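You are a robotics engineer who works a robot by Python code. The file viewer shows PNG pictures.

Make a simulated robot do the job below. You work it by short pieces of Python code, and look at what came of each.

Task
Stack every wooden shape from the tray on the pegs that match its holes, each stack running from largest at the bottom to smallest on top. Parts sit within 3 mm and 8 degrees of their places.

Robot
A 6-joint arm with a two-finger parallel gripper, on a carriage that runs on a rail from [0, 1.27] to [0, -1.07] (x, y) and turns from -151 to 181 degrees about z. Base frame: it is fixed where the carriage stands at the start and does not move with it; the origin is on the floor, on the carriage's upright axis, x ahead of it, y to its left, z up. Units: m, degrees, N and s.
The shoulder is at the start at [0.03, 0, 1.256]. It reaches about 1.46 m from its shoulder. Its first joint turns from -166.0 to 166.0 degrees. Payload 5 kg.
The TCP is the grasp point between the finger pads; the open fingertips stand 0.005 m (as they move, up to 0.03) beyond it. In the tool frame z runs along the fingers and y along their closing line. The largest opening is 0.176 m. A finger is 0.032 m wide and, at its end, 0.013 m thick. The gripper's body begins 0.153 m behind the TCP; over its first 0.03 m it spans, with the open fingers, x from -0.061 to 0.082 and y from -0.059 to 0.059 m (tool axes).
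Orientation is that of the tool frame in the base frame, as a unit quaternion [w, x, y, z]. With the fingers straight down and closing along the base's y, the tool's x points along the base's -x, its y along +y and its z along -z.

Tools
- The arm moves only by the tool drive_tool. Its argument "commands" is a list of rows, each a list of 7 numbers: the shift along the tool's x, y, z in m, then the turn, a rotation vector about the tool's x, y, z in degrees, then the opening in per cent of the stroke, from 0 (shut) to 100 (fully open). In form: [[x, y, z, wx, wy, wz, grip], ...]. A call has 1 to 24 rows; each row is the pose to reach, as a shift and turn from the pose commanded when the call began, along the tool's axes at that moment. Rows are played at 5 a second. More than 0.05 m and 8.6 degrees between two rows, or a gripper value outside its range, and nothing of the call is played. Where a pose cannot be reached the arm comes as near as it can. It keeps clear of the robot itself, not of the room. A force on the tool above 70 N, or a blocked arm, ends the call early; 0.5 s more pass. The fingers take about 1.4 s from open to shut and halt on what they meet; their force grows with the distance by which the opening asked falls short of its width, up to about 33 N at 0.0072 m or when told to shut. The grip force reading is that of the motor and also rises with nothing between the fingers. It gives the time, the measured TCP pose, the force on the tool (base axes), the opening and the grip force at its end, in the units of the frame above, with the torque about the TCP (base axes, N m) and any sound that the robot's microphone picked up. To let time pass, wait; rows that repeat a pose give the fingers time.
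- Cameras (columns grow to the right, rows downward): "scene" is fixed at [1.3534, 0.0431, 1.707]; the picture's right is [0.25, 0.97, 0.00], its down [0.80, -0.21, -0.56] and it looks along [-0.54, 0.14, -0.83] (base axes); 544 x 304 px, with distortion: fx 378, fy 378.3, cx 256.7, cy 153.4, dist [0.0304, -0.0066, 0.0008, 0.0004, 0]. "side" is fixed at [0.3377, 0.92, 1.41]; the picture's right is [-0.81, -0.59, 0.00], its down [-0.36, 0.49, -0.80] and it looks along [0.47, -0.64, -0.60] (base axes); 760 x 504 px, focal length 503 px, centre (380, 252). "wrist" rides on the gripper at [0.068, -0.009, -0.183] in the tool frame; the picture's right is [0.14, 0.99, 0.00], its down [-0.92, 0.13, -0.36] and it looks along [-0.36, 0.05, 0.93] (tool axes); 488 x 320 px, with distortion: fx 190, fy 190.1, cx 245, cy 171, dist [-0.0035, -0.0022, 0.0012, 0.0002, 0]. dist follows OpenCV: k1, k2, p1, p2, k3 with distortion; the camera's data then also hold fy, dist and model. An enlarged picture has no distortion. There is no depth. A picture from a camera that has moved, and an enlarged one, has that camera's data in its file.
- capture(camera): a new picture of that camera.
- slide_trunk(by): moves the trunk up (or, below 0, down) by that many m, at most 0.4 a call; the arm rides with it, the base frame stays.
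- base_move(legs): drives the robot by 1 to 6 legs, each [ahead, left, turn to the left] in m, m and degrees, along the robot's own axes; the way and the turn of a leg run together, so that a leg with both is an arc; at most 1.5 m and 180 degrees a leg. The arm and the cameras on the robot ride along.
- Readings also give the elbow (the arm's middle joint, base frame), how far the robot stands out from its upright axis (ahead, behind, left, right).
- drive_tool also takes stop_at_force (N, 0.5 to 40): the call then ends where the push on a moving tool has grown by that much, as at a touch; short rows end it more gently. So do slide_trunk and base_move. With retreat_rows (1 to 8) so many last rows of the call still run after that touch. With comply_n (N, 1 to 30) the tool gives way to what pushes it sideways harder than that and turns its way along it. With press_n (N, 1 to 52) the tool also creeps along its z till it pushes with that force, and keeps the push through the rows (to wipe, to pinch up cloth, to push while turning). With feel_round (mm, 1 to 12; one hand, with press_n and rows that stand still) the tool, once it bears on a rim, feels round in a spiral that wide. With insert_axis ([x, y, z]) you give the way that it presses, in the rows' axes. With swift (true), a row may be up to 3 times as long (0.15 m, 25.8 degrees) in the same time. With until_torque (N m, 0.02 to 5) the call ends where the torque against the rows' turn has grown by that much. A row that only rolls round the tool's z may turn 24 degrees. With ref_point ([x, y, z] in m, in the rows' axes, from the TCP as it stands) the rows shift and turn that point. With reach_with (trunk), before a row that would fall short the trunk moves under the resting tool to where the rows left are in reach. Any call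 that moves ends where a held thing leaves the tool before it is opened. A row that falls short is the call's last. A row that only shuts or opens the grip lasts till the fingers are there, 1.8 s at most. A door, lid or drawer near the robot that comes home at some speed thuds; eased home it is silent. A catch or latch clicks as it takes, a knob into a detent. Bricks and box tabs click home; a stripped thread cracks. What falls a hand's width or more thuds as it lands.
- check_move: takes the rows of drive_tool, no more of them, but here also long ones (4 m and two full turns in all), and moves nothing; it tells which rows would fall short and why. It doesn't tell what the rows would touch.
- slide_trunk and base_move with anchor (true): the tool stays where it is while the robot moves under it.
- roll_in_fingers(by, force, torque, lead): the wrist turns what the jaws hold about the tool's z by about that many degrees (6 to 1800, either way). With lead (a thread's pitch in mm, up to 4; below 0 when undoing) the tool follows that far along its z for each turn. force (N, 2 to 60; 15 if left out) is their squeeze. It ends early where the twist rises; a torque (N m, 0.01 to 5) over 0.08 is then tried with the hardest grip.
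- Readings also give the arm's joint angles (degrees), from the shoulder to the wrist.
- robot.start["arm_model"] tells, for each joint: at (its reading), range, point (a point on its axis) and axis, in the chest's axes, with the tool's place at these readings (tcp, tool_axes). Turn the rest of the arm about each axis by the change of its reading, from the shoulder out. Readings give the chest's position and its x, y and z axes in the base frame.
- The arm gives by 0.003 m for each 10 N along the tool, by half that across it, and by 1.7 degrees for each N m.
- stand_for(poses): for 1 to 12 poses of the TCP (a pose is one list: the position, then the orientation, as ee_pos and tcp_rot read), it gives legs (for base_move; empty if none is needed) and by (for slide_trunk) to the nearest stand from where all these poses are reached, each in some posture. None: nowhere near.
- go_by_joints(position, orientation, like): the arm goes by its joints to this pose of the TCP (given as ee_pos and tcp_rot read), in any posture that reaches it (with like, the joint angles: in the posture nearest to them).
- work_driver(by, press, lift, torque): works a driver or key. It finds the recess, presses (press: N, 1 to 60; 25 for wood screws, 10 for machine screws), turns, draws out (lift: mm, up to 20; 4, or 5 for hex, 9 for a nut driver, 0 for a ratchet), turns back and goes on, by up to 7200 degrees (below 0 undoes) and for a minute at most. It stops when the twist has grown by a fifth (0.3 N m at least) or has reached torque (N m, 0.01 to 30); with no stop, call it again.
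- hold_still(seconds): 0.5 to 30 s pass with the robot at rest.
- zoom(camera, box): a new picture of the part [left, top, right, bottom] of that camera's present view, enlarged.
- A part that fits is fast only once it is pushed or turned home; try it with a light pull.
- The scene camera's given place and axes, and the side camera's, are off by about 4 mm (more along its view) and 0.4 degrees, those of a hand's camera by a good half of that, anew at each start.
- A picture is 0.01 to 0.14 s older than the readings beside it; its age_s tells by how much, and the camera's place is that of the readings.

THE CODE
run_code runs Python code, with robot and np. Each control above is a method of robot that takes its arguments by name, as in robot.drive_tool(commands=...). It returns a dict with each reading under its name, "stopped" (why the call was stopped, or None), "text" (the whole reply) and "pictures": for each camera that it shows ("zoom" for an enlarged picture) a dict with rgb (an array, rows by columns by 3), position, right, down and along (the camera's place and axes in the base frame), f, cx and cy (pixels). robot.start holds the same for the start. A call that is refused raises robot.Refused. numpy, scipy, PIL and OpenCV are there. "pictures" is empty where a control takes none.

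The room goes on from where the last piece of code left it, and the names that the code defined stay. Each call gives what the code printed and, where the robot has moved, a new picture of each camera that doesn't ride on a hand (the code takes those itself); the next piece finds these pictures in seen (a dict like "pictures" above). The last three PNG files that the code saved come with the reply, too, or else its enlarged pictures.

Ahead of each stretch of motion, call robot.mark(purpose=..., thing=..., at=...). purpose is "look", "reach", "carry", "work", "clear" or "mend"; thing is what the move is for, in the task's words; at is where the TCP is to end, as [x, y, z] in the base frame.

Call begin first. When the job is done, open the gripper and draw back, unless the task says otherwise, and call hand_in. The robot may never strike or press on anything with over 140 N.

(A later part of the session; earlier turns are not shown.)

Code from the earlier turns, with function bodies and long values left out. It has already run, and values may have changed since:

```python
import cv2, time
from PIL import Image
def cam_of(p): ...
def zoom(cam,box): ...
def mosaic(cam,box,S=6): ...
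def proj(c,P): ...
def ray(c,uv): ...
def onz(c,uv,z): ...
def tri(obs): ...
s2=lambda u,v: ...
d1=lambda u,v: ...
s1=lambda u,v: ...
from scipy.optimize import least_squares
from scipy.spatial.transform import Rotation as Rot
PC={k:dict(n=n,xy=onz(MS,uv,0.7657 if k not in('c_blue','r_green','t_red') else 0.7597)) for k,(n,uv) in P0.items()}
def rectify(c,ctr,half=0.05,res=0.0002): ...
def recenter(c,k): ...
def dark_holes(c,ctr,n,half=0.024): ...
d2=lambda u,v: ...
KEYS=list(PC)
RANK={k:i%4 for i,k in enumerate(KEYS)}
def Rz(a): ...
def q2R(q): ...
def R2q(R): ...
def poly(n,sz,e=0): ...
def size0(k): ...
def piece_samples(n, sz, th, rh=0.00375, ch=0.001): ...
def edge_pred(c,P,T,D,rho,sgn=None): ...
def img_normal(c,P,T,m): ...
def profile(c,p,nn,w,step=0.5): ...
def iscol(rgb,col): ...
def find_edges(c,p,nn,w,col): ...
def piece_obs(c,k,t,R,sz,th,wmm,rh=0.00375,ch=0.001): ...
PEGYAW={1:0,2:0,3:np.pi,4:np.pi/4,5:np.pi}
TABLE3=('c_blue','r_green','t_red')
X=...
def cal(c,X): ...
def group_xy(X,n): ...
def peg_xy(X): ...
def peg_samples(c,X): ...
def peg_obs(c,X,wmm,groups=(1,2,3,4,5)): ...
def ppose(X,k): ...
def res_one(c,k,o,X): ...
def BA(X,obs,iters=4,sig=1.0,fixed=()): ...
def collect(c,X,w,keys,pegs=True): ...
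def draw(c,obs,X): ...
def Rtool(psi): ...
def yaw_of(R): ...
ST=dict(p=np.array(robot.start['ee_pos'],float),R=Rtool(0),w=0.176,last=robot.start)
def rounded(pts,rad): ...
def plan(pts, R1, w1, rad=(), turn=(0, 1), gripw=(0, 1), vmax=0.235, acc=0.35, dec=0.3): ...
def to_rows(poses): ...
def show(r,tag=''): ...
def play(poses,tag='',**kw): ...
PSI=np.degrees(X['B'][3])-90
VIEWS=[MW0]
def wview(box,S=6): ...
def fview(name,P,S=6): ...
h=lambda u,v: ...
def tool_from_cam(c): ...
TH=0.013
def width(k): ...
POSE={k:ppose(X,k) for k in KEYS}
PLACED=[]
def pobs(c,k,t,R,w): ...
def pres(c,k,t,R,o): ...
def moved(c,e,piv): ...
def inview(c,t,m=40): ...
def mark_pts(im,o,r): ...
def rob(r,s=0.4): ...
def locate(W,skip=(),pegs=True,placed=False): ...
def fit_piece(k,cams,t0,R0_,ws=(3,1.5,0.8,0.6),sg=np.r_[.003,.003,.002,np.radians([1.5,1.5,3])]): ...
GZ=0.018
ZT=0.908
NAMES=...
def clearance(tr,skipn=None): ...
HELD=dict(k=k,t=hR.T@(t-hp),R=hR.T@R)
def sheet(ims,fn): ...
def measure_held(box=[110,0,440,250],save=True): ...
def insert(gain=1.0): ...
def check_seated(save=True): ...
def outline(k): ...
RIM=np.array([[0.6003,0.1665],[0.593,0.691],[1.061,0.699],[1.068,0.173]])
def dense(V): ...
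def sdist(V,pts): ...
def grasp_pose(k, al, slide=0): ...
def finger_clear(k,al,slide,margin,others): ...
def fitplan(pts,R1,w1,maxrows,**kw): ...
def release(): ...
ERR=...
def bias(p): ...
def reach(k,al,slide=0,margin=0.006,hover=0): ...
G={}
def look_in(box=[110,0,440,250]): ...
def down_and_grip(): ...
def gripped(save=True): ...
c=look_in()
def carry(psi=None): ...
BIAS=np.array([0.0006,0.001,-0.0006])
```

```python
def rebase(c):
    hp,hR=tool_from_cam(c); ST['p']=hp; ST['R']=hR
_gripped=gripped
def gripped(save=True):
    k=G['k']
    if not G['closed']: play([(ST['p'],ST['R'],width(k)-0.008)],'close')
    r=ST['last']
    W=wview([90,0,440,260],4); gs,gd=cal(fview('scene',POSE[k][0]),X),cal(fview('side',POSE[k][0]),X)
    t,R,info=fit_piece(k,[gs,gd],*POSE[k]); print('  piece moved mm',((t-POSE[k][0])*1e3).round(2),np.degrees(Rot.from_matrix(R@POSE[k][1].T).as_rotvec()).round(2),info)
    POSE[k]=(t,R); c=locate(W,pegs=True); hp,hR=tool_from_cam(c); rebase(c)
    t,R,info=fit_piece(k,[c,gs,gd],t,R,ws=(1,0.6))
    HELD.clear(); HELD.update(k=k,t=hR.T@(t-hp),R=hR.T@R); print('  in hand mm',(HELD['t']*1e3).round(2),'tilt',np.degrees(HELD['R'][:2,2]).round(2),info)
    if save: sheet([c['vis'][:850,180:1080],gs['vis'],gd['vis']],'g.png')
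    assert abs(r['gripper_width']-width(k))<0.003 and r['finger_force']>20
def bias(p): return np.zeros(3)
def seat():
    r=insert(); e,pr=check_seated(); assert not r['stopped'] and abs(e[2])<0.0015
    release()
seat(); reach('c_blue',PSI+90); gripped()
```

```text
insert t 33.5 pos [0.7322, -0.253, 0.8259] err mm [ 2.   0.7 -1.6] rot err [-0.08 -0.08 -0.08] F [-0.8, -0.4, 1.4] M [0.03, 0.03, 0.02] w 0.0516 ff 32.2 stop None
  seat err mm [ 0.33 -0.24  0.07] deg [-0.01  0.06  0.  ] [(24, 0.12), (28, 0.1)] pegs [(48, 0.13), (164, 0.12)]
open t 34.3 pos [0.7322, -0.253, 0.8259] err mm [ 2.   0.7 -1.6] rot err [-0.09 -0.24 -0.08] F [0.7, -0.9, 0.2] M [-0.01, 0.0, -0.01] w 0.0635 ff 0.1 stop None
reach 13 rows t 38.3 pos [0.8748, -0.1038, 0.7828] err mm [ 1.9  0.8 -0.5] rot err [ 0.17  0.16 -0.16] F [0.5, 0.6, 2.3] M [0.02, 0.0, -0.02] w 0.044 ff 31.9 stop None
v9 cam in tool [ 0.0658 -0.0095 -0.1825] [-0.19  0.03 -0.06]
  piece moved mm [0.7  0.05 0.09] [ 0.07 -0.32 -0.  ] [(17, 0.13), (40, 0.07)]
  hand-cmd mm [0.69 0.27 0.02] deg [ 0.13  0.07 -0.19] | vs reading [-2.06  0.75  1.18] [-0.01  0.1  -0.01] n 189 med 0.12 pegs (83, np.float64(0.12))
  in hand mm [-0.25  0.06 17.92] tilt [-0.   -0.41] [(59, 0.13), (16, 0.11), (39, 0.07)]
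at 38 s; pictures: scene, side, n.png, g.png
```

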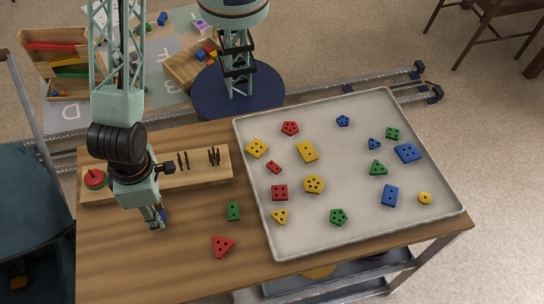

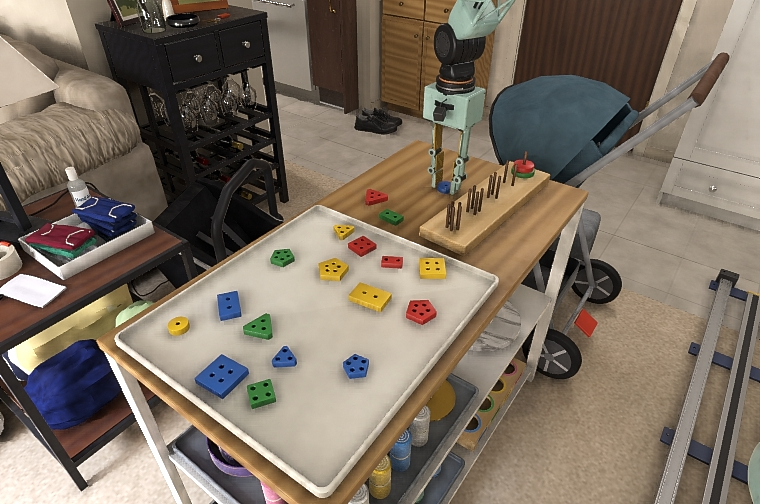

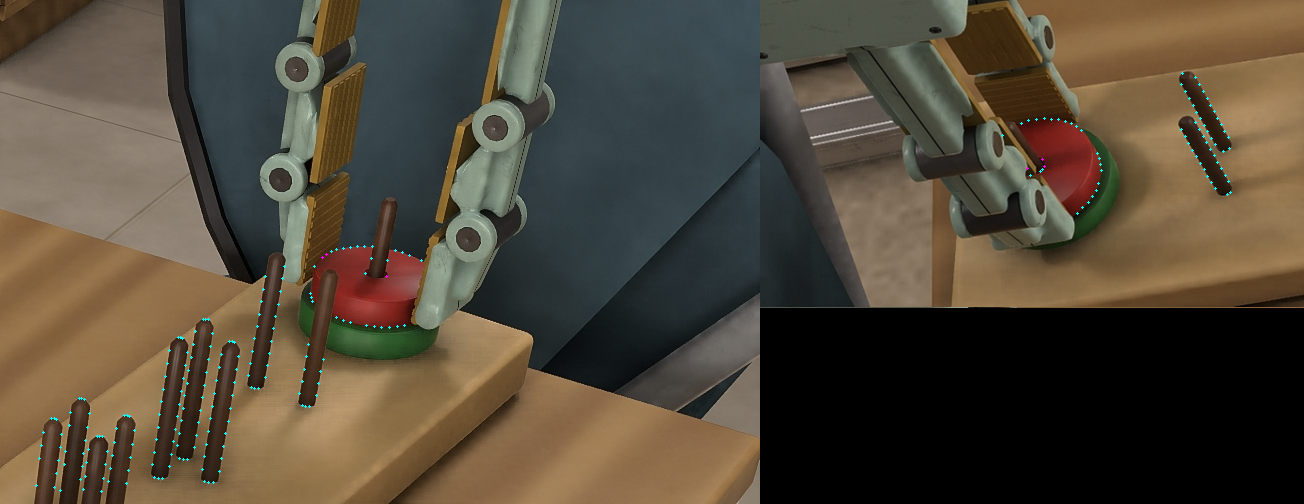

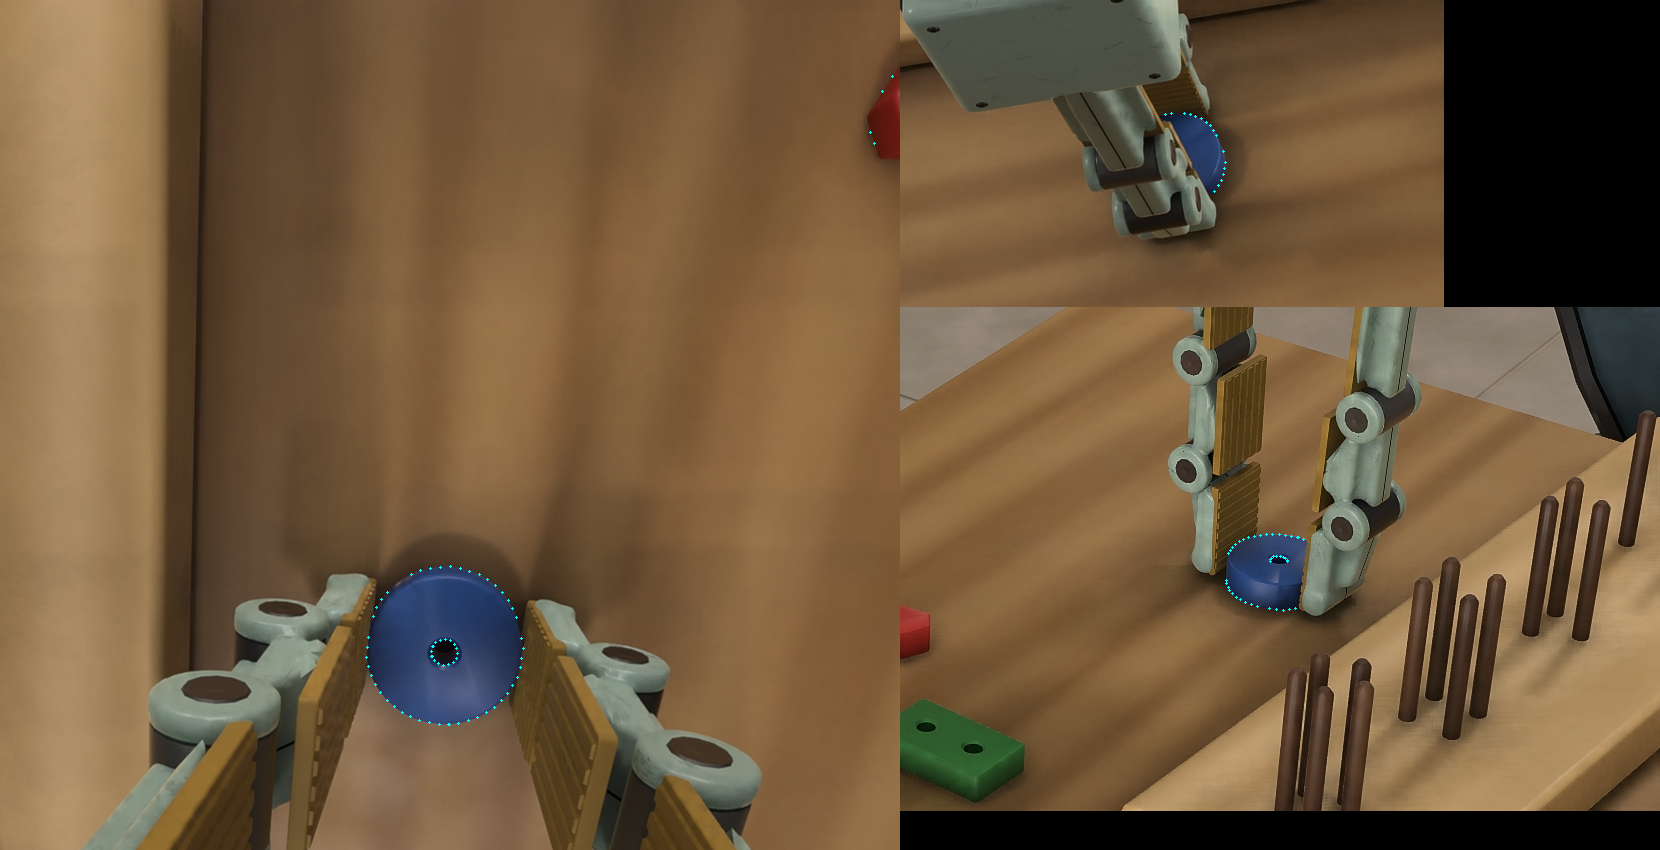

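```python
def rebase(c):
    hp,hR=tool_from_cam(c); ST['p']=0.5*(hp+ST['p']); ST['R']=Rot.from_matrix([hR,ST['R']]).mean().as_matrix()
BIAS=np.array([0.0002,0.0006,0.0])
carry(); measure_held()
```

```text
carry 11 rows t 40.9 pos [0.7328, -0.254, 0.8799] err mm [ 1.8 -0.7 -0.5] rot err [-0.08 -0.08 -0.  ] F [0.6, -0.5, 0.2] M [-0.01, -0.02, -0.04] w 0.044 ff 31.6 stop None
v10 cam in tool [ 0.0656 -0.0102 -0.183 ] [-0.09  0.03  0.02]
  hand-cmd mm [ 0.21 -0.79  0.28] deg [-0.05 -0.15 -0.07] | vs reading [-1.25  1.28  0.85] [0.06 0.02 0.03] n 117 med 0.27 pegs (74, np.float64(0.22))
  bottom-pegs mm [ 0.14 -1.58  5.85] yaw err 0.0 tilt [-0.25  0.22] [(55, 0.12), (24, 0.08), (40, 0.09)] wrist-only diff [0.02 0.26 0.83] slip [0.06 0.13 0.4 ] pegs [(50, 0.12), (106, 0.09)]
at 41 s; pictures: scene, side, m.png
```

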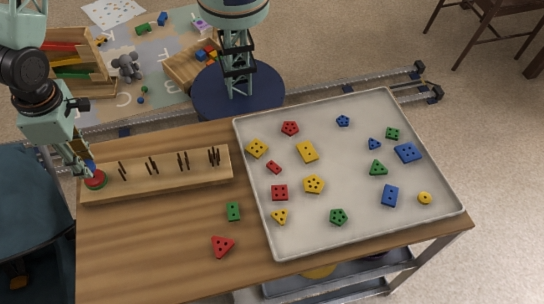

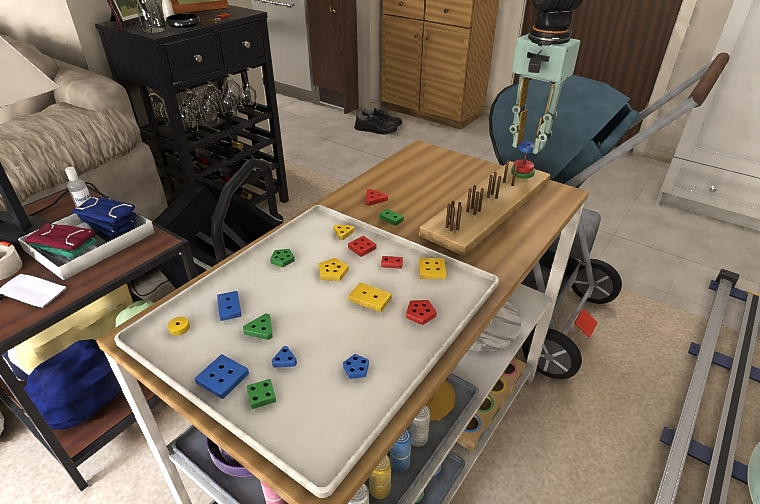

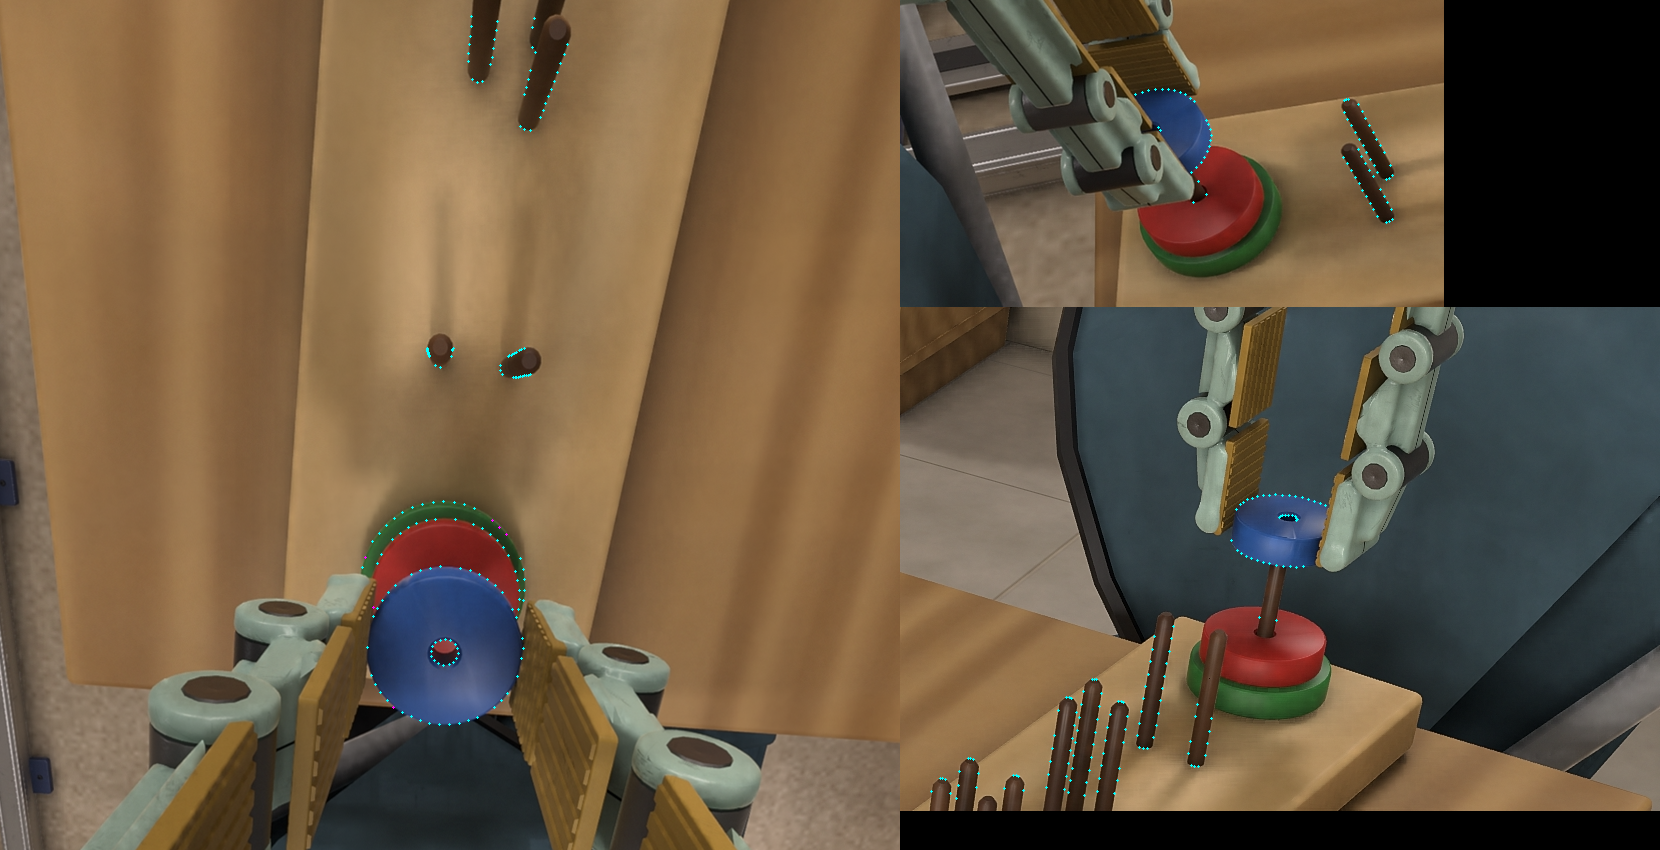

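```python
seat(); reach('c_yellow',PSI+90,hover=0.035); c=look_in(); Image.fromarray(c['vis']).resize((880,667)).save('a.png')
```

```text
insert t 43.3 pos [0.7318, -0.2511, 0.8388] err mm [ 0.9  0.6 -0.7] rot err [-0.08  0.08  0.4 ] F [-0.5, -0.2, -0.6] M [0.0, 0.04, 0.01] w 0.044 ff 31.9 stop None
  seat err mm [0.29 0.85 0.21] deg [-0.04 -0.18 -0.  ] [(23, 0.12), (30, 0.09)] pegs [(39, 0.64), (119, 0.59)]
open t 43.8 pos [0.7319, -0.251, 0.8389] err mm [ 1.   0.7 -0.6] rot err [-0.16  0.01  0.4 ] F [-0.4, -0.5, 0.2] M [0.01, 0.02, -0.03] w 0.0556 ff 0.0 stop None
reach 24 rows t 49.1 pos [0.9982, 0.6181, 0.8216] err mm [-2.3  0.3 -2.7] rot err [-0.16  0.01 -0.08] F [-1.0, 0.6, -1.1] M [0.0, -0.04, 0.0] w 0.0466 ff 0.1 stop None
v11 cam in tool [ 0.0668 -0.0096 -0.1821] [-0.08 -0.   -0.13]
  hand-cmd mm [-3.22  0.34 -2.47] deg [-0.17 -0.01  0.03] | vs reading [-1.46  0.31  1.23] [0.05 0.07 0.06] n 232 med 0.14 pegs None
at 49 s; pictures: scene, side, n.png, a.png
```

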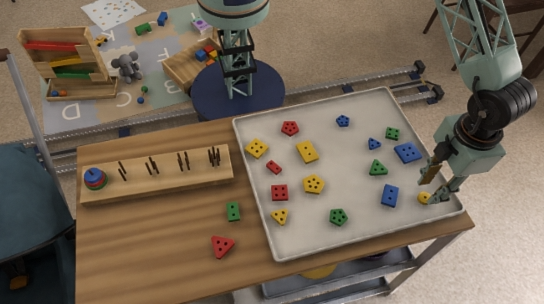

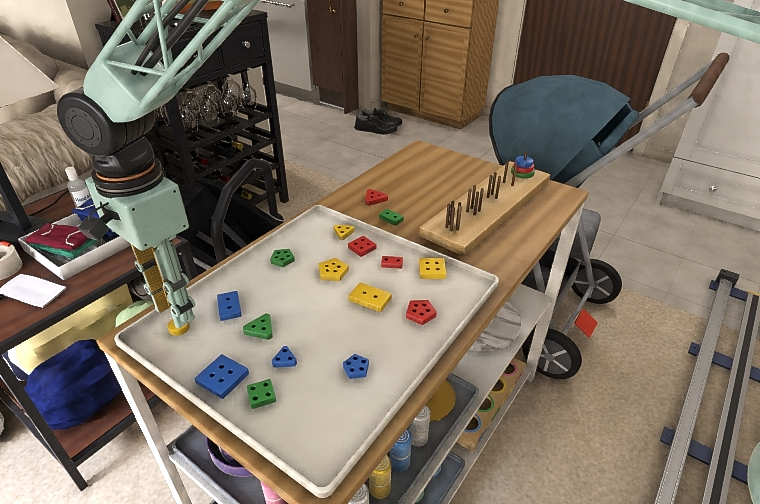

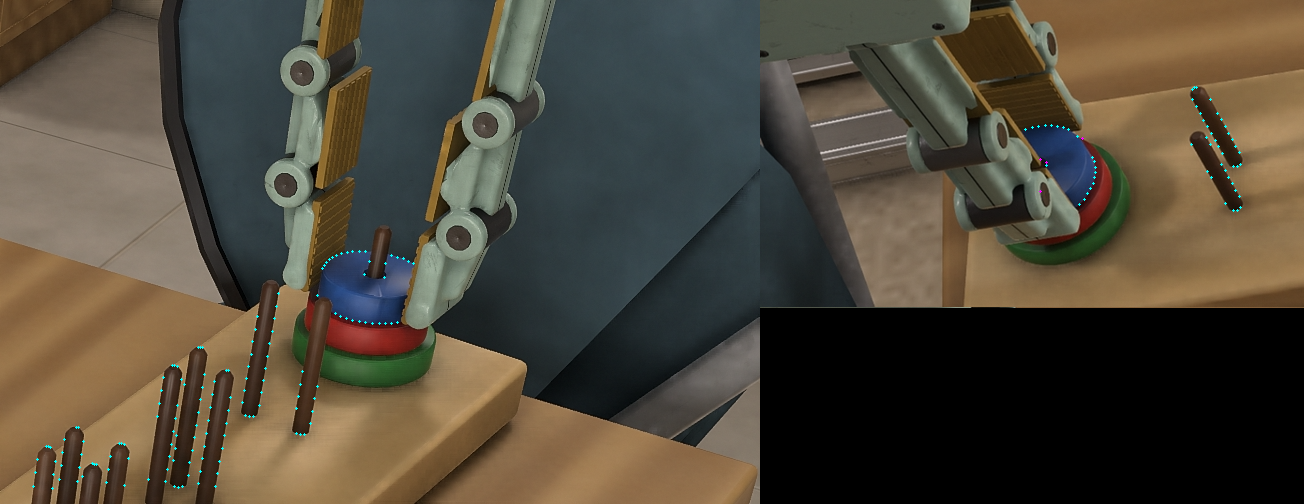

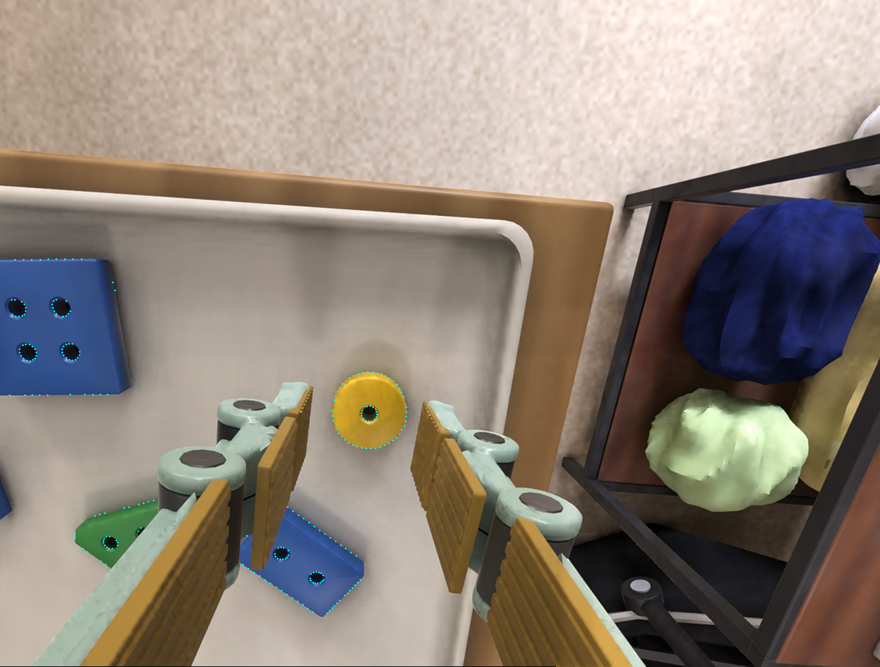

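```python
dR=Rot.from_rotvec(np.radians([0.13,0.07,-0.19])).as_matrix(); pold=VIEWS[9]['cmd'][0]; pnew=pold+np.array([0.69,0.27,0.02])*1e-3
hp,hR=tool_from_cam(G['c'])
ST['p']=pold+dR.T@(ST['p']-pnew); ST['R']=dR.T@ST['R']
print('err now',(hp-ST['p'])*1e3,np.degrees(Rot.from_matrix(hR@ST['R'].T).as_rotvec()))
EM=[([0.775,0.474,0.83],[-0.45,0,0.43]),([0.775,0.474,0.789],[-0.06,0.55,-0.82]),([0.731,-0.253,0.85],[0.7,1.1,-0.65]),([0.669,0.63,0.825],[-0.33,-1.1,0.67]),([0.669,0.63,0.79],[0.65,-0.6,0.47]),([0.731,-0.253,0.85],[1.0,0.6,-0.05]),([0.873,-0.105,0.783],[0.69,0.27,0.02]),([0.731,-0.253,0.85],[0.6,0.3,0]),(ST['p'].copy(),(hp-ST['p'])*1e3)]
def bias(p):
    P=np.array([a for a,_ in EM])[:,:2]-[0.8,0.2]; E=np.array([e for _,e in EM]); A=np.c_[np.ones(len(P)),P]
    co=np.linalg.solve(A.T@A+np.diag([0,0.03,0.03]),A.T@E); return np.r_[1,p[0]-0.8,p[1]-0.2]@co*1e-3
for a,e in EM: print(np.round(a,3),np.round(e,2),(bias(a)*1e3).round(2))
def rebase(c): hp,hR=tool_from_cam(c); EM.append((ST['p'].copy(),(hp-ST['p'])*1e3))
_peg_obs=peg_obs
def peg_obs(c,X,wmm,groups=(1,2,3,4,5)):
    o=_peg_obs(c,X,wmm,groups); P=peg_samples(c,X)[0][o['idx']]; keep=np.ones(len(P),bool)
    occ=[(k,)+tuple(POSE[k]) for k in PLACED]
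    for k,t,R in occ:
        V,N=poly(PC[k]['n'],X['s_'+k]); off=(V*N).sum(1)
        for zz in(t[2]+0.001,t[2]-0.006,t[2]-TH):
            s=(zz-P[:,2])/(c['pos'][2]-P[:,2]); Q=((P+s[:,None]*(c['pos']-P))-t)@R
            keep&=~((s>0)&((Q[:,:2]@N.T-off).max(1)<0.004))
    return {a:b[keep] for a,b in o.items()}
def refit_board(cams=None):
    if cams is None:
        cams=[cal(fview('scene',group_xy(X,n)+[0,d,-0.03]),X) for n,d in((2,0),(4,0.04))]+[cal(fview('side',group_xy(X,3)+[0,0.03,-0.03]),X)]
    B0=X['B'].copy()
    for w in(2,1,0.7):
        ob=[peg_obs(c,X,w) for c in cams]
        def f(z):
            X['B']=B0+np.array([z[0],z[1],0,z[2]*5])*1e-3
            return np.hstack([rob(res_one(c,'pegs',o,X),max(0.4,0.6*w)) for c,o in zip(cams,ob) if len(o['idx'])]+[0.3*z])
        z=least_squares(f,(X['B']-B0)[[0,1,3]]*1e3/[1,1,5]).x; r=f(z)
    dR=Rz(X['B'][3]-B0[3])
    for k in PLACED: POSE[k]=(X['B'][:3]+dR@(POSE[k][0]-B0[:3]),dR@POSE[k][1])
    print('  board moved mm',z[:2].round(2),'deg',np.degrees(z[2]*5e-3).round(3),'n',[len(o['idx']) for o in ob],'med',np.median(np.abs(r)).round(2))
B_START=X['B'].copy(); refit_board()
def down_and_grip():
    k=G['k']; b=bias(G['g']); p=G['g']-(b+0.5*(G['e']-b)); robot.mark(purpose='reach',thing=NAMES[k],at=p.tolist()); R1=Rtool(G['psi'])
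    tr=plan([np.r_[p[:2],ST['p'][2]-0.012],p],R1,ST['w'],rad=[(0.006,0.006)])+[(p,R1,width(k)-0.008)]
    r=play(tr,'grip'); assert not r['stopped']; G['closed']=True
G['e']=hp-ST['p']
```

```text
err now [-0.08391574  0.09783695 -0.96393837] [-0.03990001  0.05977226 -0.16022678]
[0.775 0.474 0.83 ] [-0.45  0.    0.43] [ 0.06 -0.15 -0.04]
[0.775 0.474 0.789] [-0.06  0.55 -0.82] [ 0.06 -0.15 -0.04]
[ 0.731 -0.253  0.85 ] [ 0.7   1.1  -0.65] [ 0.76  0.6  -0.12]
[0.669 0.63  0.825] [-0.33 -1.1   0.67] [-0.04 -0.48  0.29]
[0.669 0.63  0.79 ] [ 0.65 -0.6   0.47] [-0.04 -0.48  0.29]
[ 0.731 -0.253  0.85 ] [ 1.    0.6  -0.05] [ 0.76  0.6  -0.12]
[ 0.873 -0.105  0.783] [0.69 0.27 0.02] [ 0.56  0.65 -0.46]
[ 0.731 -0.253  0.85 ] [0.6 0.3 0. ] [ 0.76  0.6  -0.12]
[0.997 0.618 0.823] [-0.08  0.1  -0.96] [-0.16  0.03 -0.59]
  board moved mm [0.16 0.32] deg 0.033 n [108, 158, 269] med 0.08
at 49 s; pictures: 275_zoom.png, 276_zoom.png, 277_zoom.png
```

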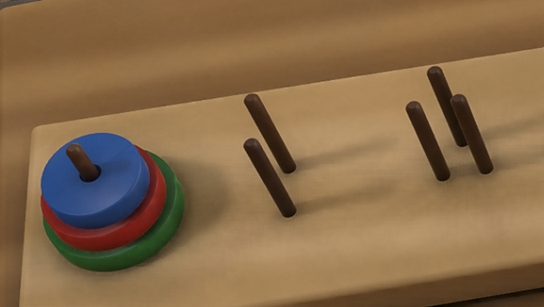

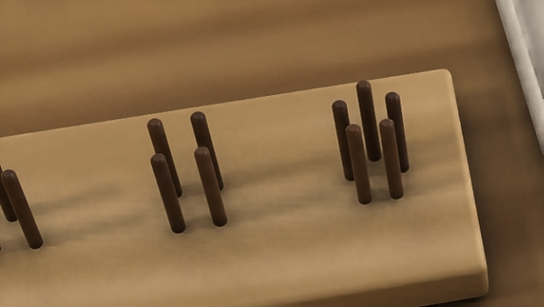

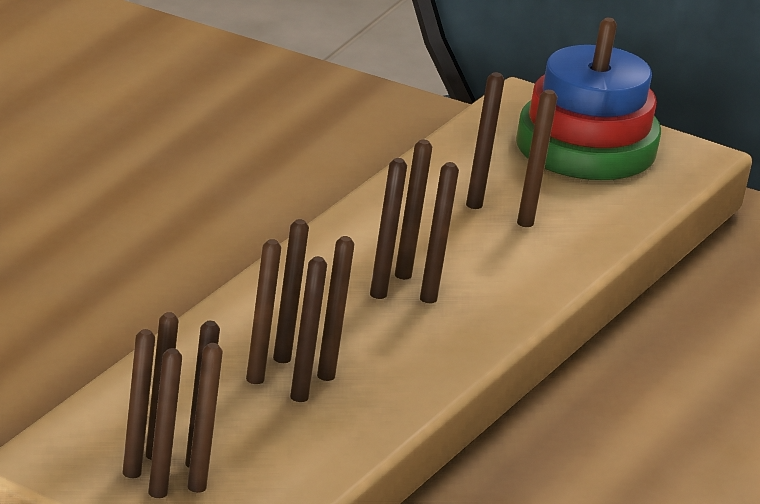

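```python
def insert():
    k=HELD['k']; n=PC[k]['n']; off=HELD['off'].copy()
    assert np.linalg.norm(off[:2])<0.004 and off[2]>0.003 and np.linalg.norm(HELD['diff'][:2])<0.0012 and abs(HELD['dy'])<0.06 and np.linalg.norm(HELD['Rw'][:2,2])<0.03
    he=HELD['hp']-np.r_[HELD['diff'][:2],0]-ST['p']; off[:2]-=0.4*(he-bias(ST['p']))[:2]; EM.append((ST['p'].copy(),he*1e3))
    dR=Rz(HELD['dy']); arm=HELD['bot']-HELD['hp']; sh=-off-(dR@arm-arm); sh[2]=0
    depth=off[2]+X['peg'][1]-TH*RANK[k]; R1=dR@ST['R']
    m=int(np.ceil((depth-0.005)/0.0049)); zs=np.r_[0.0025,np.linspace(0.0025,depth-0.0025,m+1)[1:],depth]
    tr=[(ST['p']+sh-[0,0,z],R1,ST['w']) for z in zs]
    robot.mark(purpose='carry',thing=NAMES[k],at=tr[-1][0].tolist())
    return play(tr,'insert',stop_at_force=10)
def bring(psi=None):
    global BIAS,PSI
    refit_board(); PSI=np.degrees(X['B'][3])-90; BIAS=bias(group_xy(X,PC[HELD['k']]['n'])); carry(psi); measure_held()
down_and_grip(); gripped(); bring()
```

```text
grip t 51.4 pos [1.002, 0.6185, 0.7894] err mm [ 1.3  0.8 -0.7] rot err [-0.08 -0.08 -0.08] F [0.4, -0.2, 0.2] M [0.01, -0.01, -0.02] w 0.0362 ff 32.2 stop None
v12 cam in tool [ 0.0655 -0.0096 -0.1835] [ 0.05  0.05 -0.19]
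  piece moved mm [0.5  0.05 0.15] [-0.17 -0.15 -0.  ] [(33, 0.13), (17, 0.08)]
  hand-cmd mm [ 0.29 -0.44 -0.22] deg [-0.05 -0.03  0.03] | vs reading [-1.15  0.2   0.14] [ 0.03 -0.01  0.  ] n 231 med 0.13 pegs None
  in hand mm [ 0.57  0.06 18.41] tilt [-0.02 -0.14] [(51, 0.13), (32, 0.15), (17, 0.07)]
  board moved mm [-0.03  0.02] deg -0.008 n [100, 157, 268] med 0.12
carry 23 rows t 56.5 pos [0.7315, -0.2534, 0.8813] err mm [0.9 0.4 0.3] rot err [-0.16  0.   -0.06] F [-0.9, 0.5, -0.2] M [-0.04, -0.04, 0.0] w 0.0362 ff 31.9 stop None
v13 cam in tool [ 0.0676 -0.0102 -0.1829] [ 0.01  0.01 -0.08]
  hand-cmd mm [0.86 0.51 0.16] deg [-0.18  0.   -0.  ] | vs reading [ 0.37 -0.46  0.07] [ 0.01 -0.01  0.06] n 127 med 0.25 pegs (75, np.float64(0.19))
  bottom-pegs mm [ 0.07 -0.32  5.93] yaw err 0.0 tilt [-0.22  0.11] [(49, 0.1), (21, 0.09), (44, 0.12)] wrist-only diff [0.12 0.25 0.87] slip [0.01 0.13 0.5 ] pegs [(48, 0.07), (107, 0.16)]
at 56 s; pictures: scene, side, g.png, m.png
```

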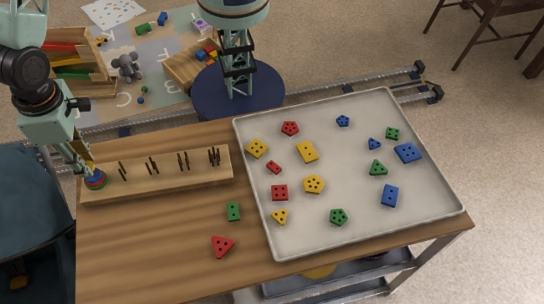

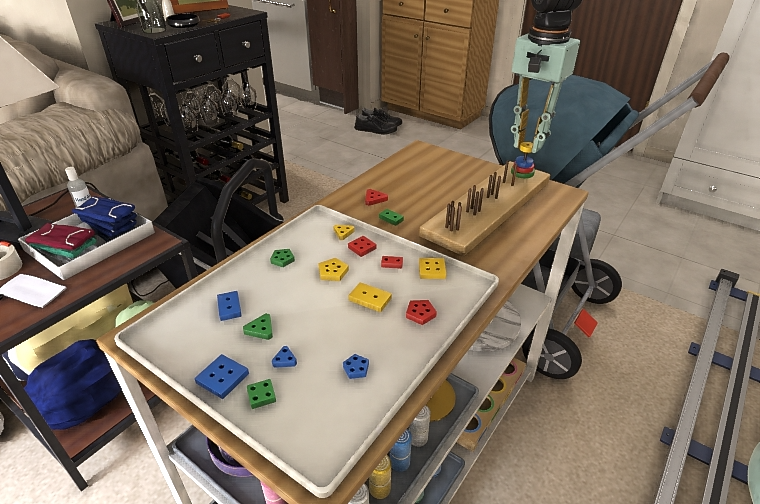

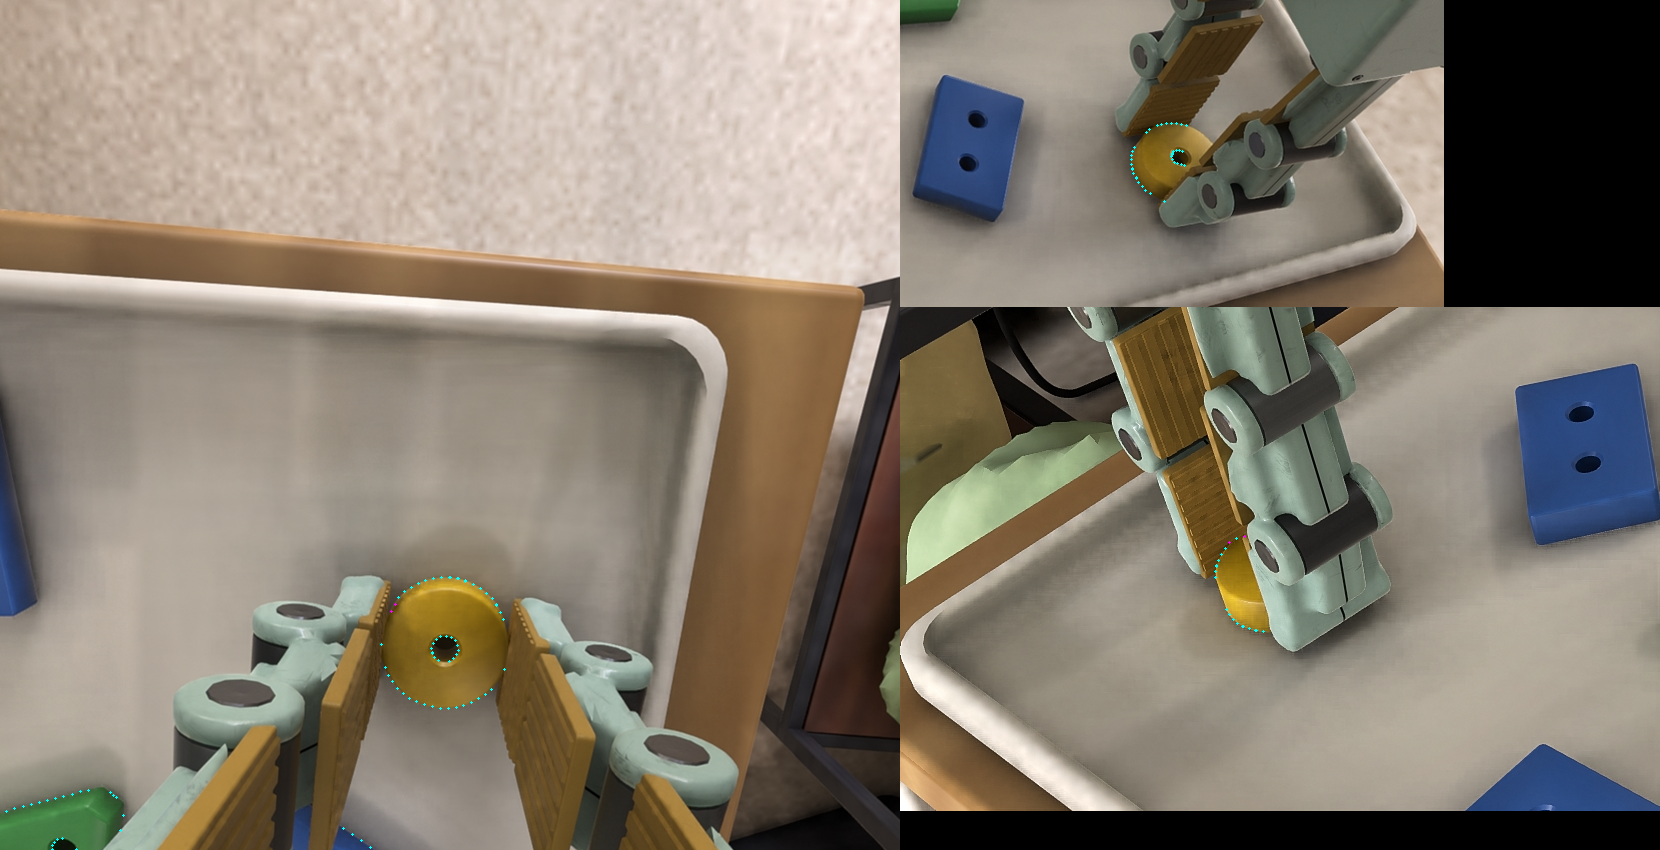

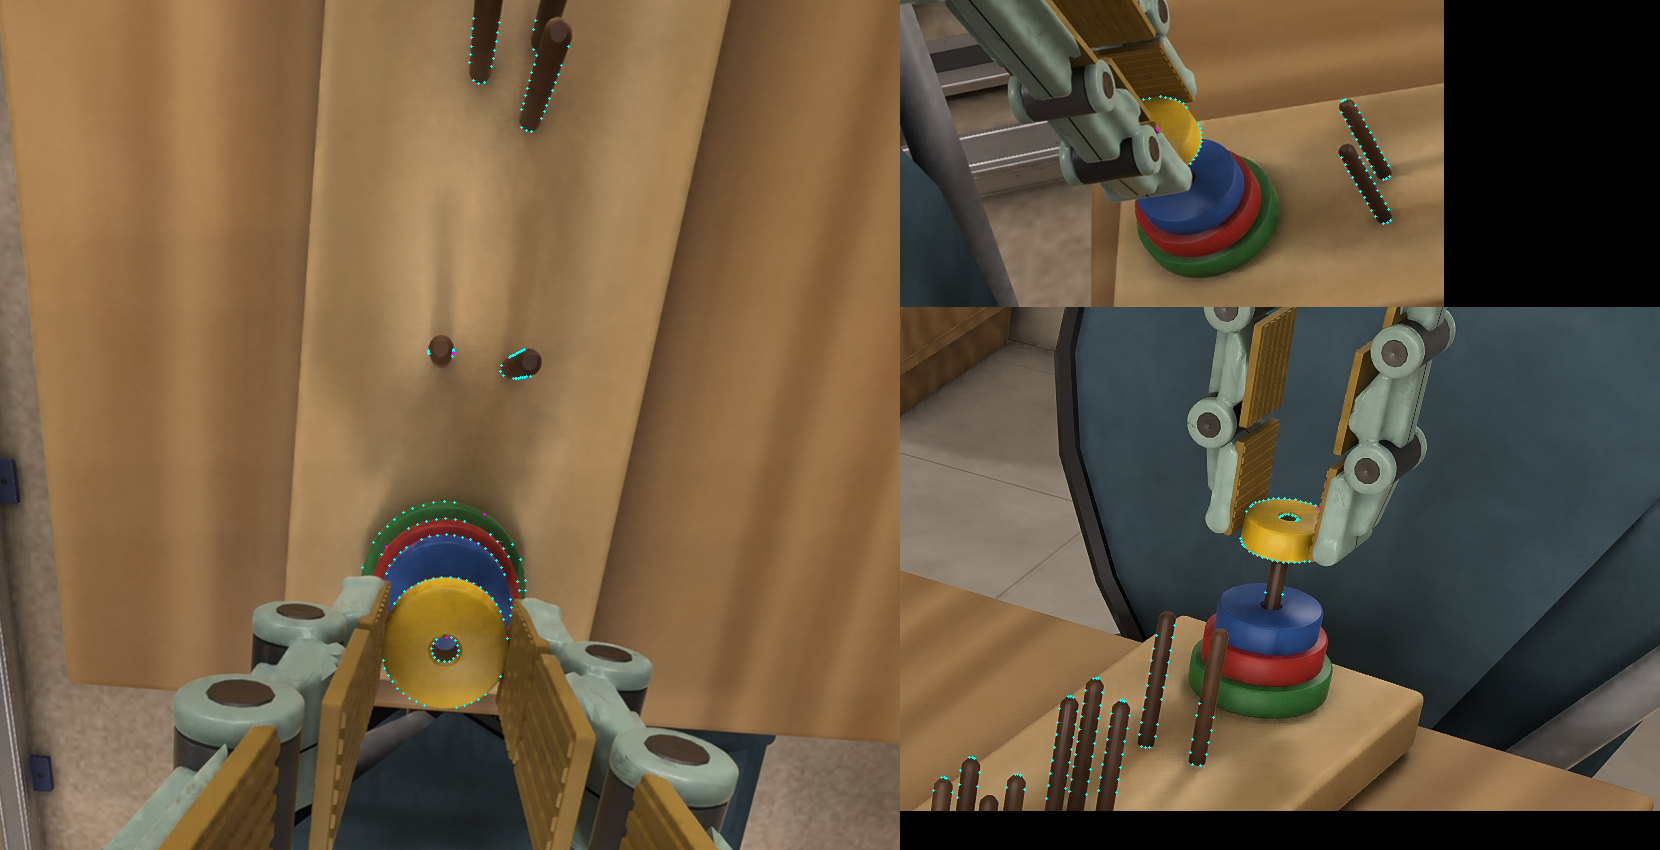

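```python
def al_of(k,near=-3.5):
    n=PC[k]['n']; R=POSE[k][1]; y=np.degrees(np.arctan2(R[1,0],R[0,0])-PEGYAW[n]); s=360/n
    return float(near+(y-near+s/2)%s-s/2)
seat(); reach('r_yellow',al_of('r_yellow')); gripped(False); bring()
```

```text
insert t 58.2 pos [0.7331, -0.2529, 0.8532] err mm [2.5 0.7 0.1] rot err [-0.08 -0.08 -0.14] F [0.6, -0.4, -0.2] M [-0.01, 0.0, -0.03] w 0.0362 ff 32.4 stop None
  seat err mm [ 0.42  0.03 -0.06] deg [-0.06  0.12 -0.  ] [(19, 0.12), (35, 0.1)] pegs [(52, 0.05), (105, 0.14)]
open t 58.8 pos [0.7331, -0.2529, 0.8532] err mm [2.5 0.7 0.1] rot err [-0.08 -0.08 -0.14] F [0.0, 0.2, -0.6] M [-0.04, 0.02, 0.04] w 0.0473 ff 0.1 stop None
reach 20 rows t 63.5 pos [0.7745, 0.3553, 0.7896] err mm [1.8 1.1 0.3] rot err [-0.16 -0.01  0.11] F [-0.3, -0.8, 0.9] M [0.0, -0.01, 0.01] w 0.0709 ff 23.9 stop None
v14 cam in tool [ 0.0655 -0.0094 -0.1853] [ 0.11  0.12 -0.11]
  piece moved mm [1.43 0.37 0.15] [ 0.09 -0.13  0.04] [(56, 0.07), (61, 0.07)]
  hand-cmd mm [ 1.64 -0.11  2.45] deg [-0.02  0.01  0.01] | vs reading [-0.41 -0.11  0.14] [ 0.09 -0.09 -0.13] n 483 med 0.12 pegs None
  in hand mm [ 0.36  0.12 20.31] tilt [-0.12 -0.11] [(72, 0.11), (54, 0.11), (62, 0.09)]
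  board moved mm [ 0.01 -0.  ] deg 0.004 n [101, 157, 267] med 0.12
  yaw trim -0.03
carry 17 rows t 67.3 pos [0.7381, -0.1761, 0.8805] err mm [ 2.8  0.5 -2.2] rot err [0.   0.   0.05] F [-0.3, 0.7, -0.3] M [-0.02, 0.01, -0.02] w 0.0709 ff 31.9 stop None
v15 cam in tool [ 0.0663 -0.0099 -0.1851] [-0.04  0.18  0.02]
  hand-cmd mm [1.82 0.54 0.06] deg [ 0.13 -0.06  0.01] | vs reading [-0.97  0.21  0.44] [-0.01 -0.01  0.07] n 183 med 0.23 pegs (81, np.float64(0.13))
  bottom-pegs mm [1.05 0.11 5.9 ] yaw err 0.04 tilt [-0.16  0.01] [(68, 0.14), (42, 0.1), (58, 0.11)] wrist-only diff [0.04 0.06 0.39] slip [-0.03  0.05  0.3 ] pegs [(68, 0.17), (165, 0.13)]
at 67 s; pictures: scene, side, n.png, m.png
```

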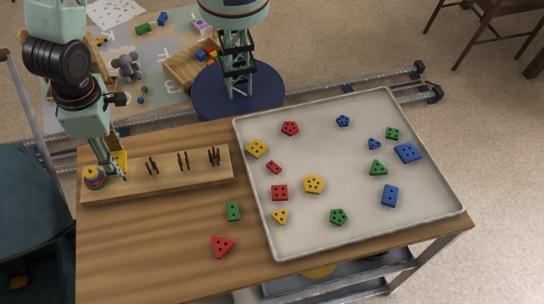

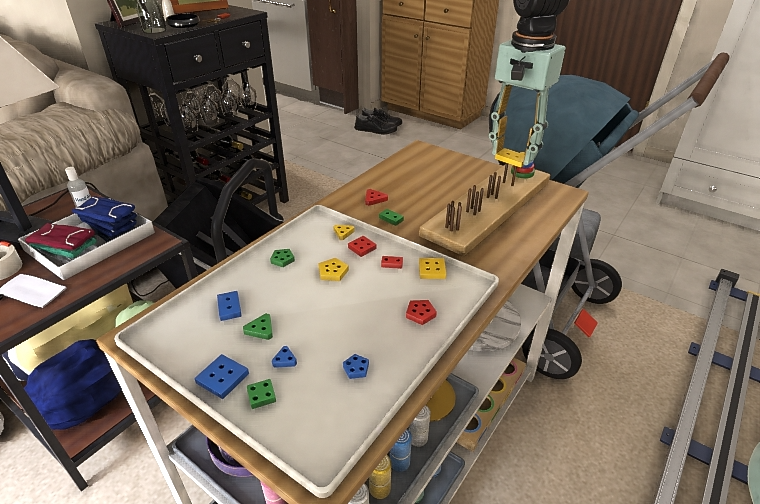

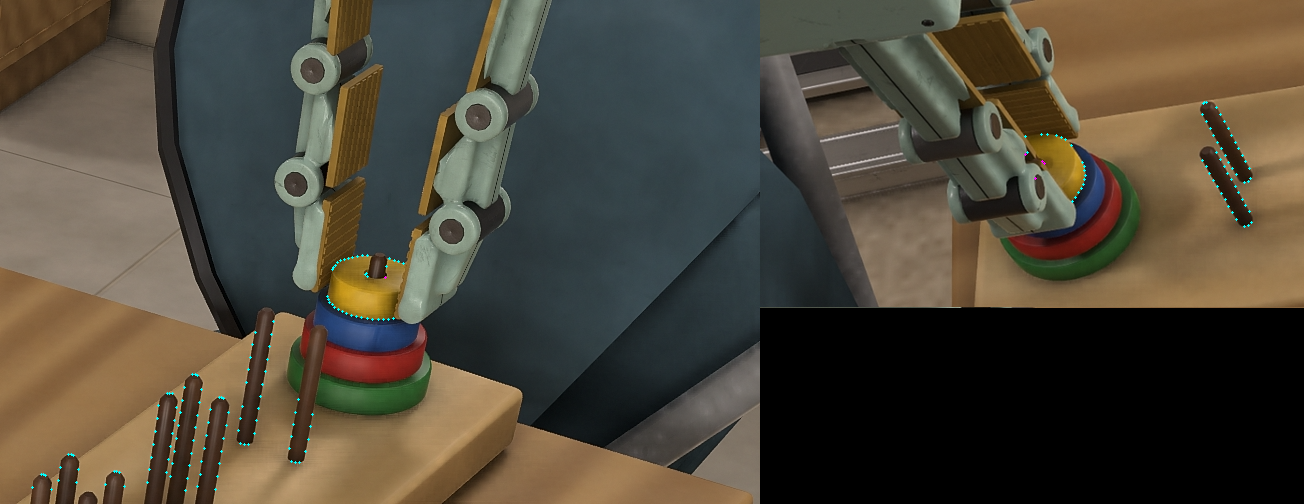

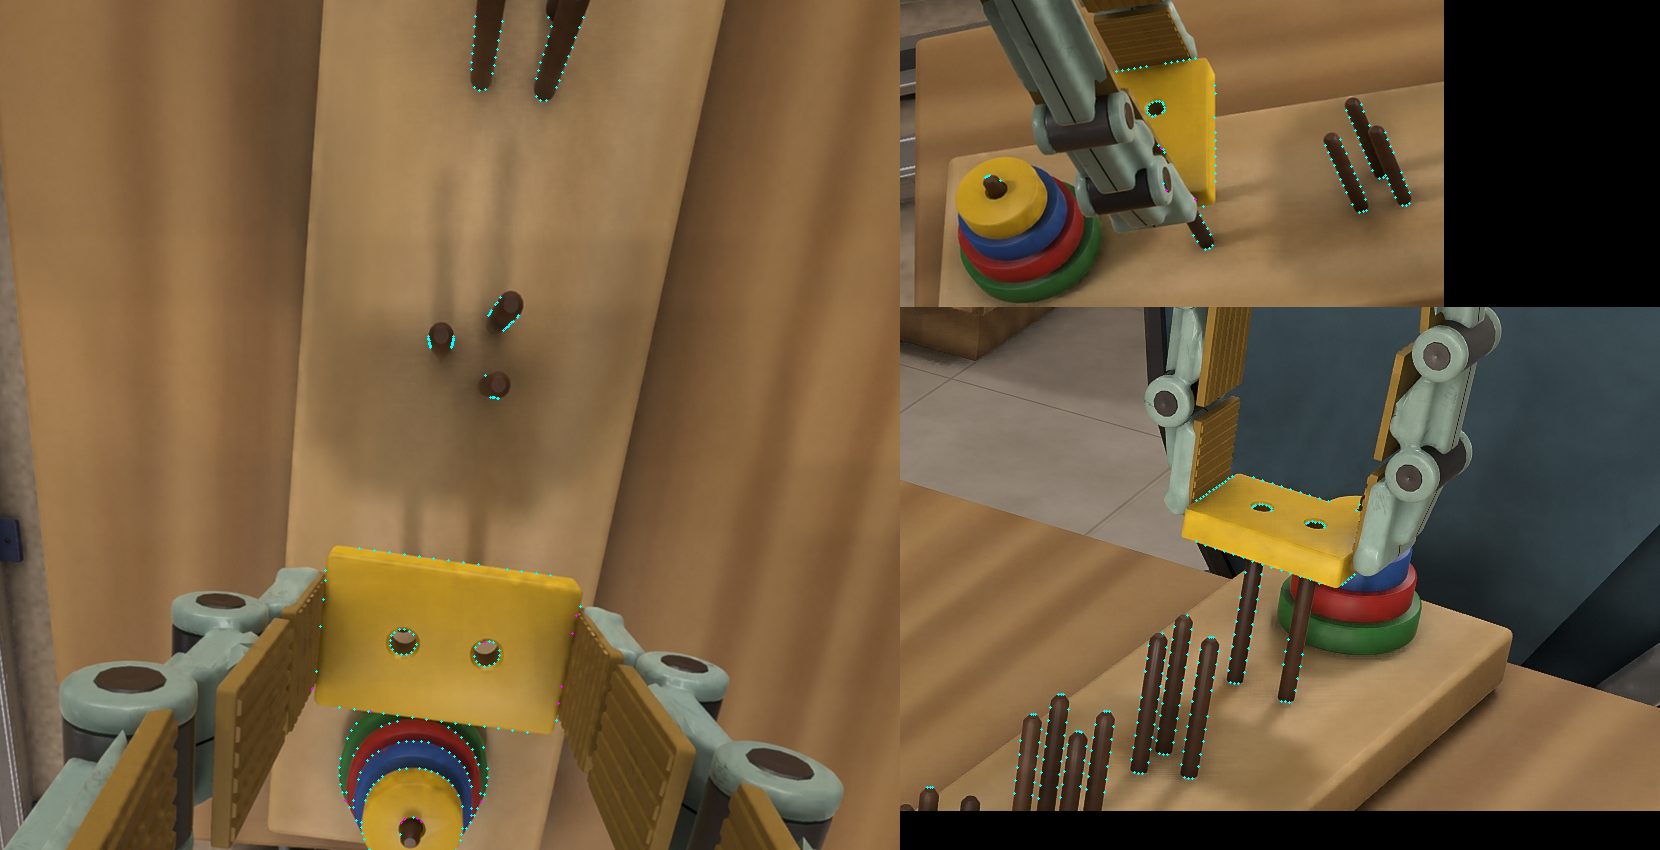

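```python
def bias(p):
    P=np.array([a for a,_ in EM])[:,:2]-[0.8,0.2]; E=np.array([e for _,e in EM]); A=np.c_[np.ones(len(P)),P]; w=0.75**np.arange(len(P))[::-1]+0.03
    co=np.linalg.solve(A.T@(A*w[:,None])+np.diag([0,0.1,0.1]),A.T@(E*w[:,None])); return np.r_[1,p[0]-0.8,p[1]-0.2]@co*1e-3
def seat():
    r=insert(); e,pr=check_seated(False); assert not r['stopped'] and abs(e[2])<0.0018
    release()
print(bias(ST['p']))
seat(); reach('r_blue',al_of('r_blue')); gripped(False); bring()
```

```text
[0.00087245 0.00027634 0.0004464 ]
insert t 70.6 pos [0.7353, -0.1763, 0.8152] err mm [ 0.7  0.3 -0.6] rot err [ 0.08  0.08 -0.07] F [-0.6, -0.1, 1.8] M [-0.08, 0.07, 0.0] w 0.0709 ff 31.9 stop None
  seat err mm [-0.09 -0.12  0.08] deg [ 0.46  0.06 -0.06] [(28, 0.15), (33, 0.12)] pegs [(72, 0.12), (221, 0.11)]
open t 71.4 pos [0.736, -0.1762, 0.8132] err mm [ 1.4  0.4 -2.6] rot err [ 0.    0.   -0.07] F [0.0, 1.0, -0.1] M [0.0, -0.01, 0.0] w 0.0831 ff 0.1 stop None
reach 24 rows t 77.6 pos [0.9712, 0.5293, 0.7867] err mm [ 1.8 -0.1 -2.2] rot err [0.05 0.15 0.04] F [0.7, 0.8, 0.0] M [0.01, 0.0, -0.01] w 0.0621 ff 32.0 stop None
v16 cam in tool [ 0.066  -0.0091 -0.1852] [-0.12  0.09 -0.08]
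  piece moved mm [ 0.25 -1.3   0.1 ] [ 0.17  0.01 -0.01] [(25, 0.1), (15, 0.08)]
  hand-cmd mm [ 1.21 -0.81  0.03] deg [0.06 0.04 0.05] | vs reading [-1.04  0.64  0.21] [ 0.04  0.01 -0.  ] n 200 med 0.11 pegs None
  in hand mm [-0.75  0.09 17.55] tilt [ 0.01 -0.02] [(78, 0.08), (26, 0.11), (14, 0.06)]
  board moved mm [-0.01 -0.01] deg -0.004 n [85, 157, 254] med 0.12
  yaw trim 0.07
carry 21 rows t 82.3 pos [0.7361, -0.1746, 0.8778] err mm [ 1.2  0.8 -1.9] rot err [-0.08  0.08  0.04] F [-0.1, -0.1, -0.7] M [-0.04, -0.03, 0.02] w 0.0621 ff 32.4 stop None
v17 cam in tool [ 0.0664 -0.0097 -0.1852] [-0.18  0.08  0.13]
  hand-cmd mm [0.15 0.52 0.32] deg [ 0.03 -0.1  -0.07] | vs reading [-1.45  0.26  0.2 ] [0.09 0.01 0.11] n 216 med 0.23 pegs (81, np.float64(0.15))
  bottom-pegs mm [-1.01  0.12  5.93] yaw err 0.03 tilt [-0.24  0.19] [(81, 0.09), (34, 0.06), (56, 0.08)] wrist-only diff [0.06 0.16 0.4 ] slip [0.02 0.11 0.29] pegs [(56, 0.13), (161, 0.13)]
at 82 s; pictures: scene, side, m.png
```

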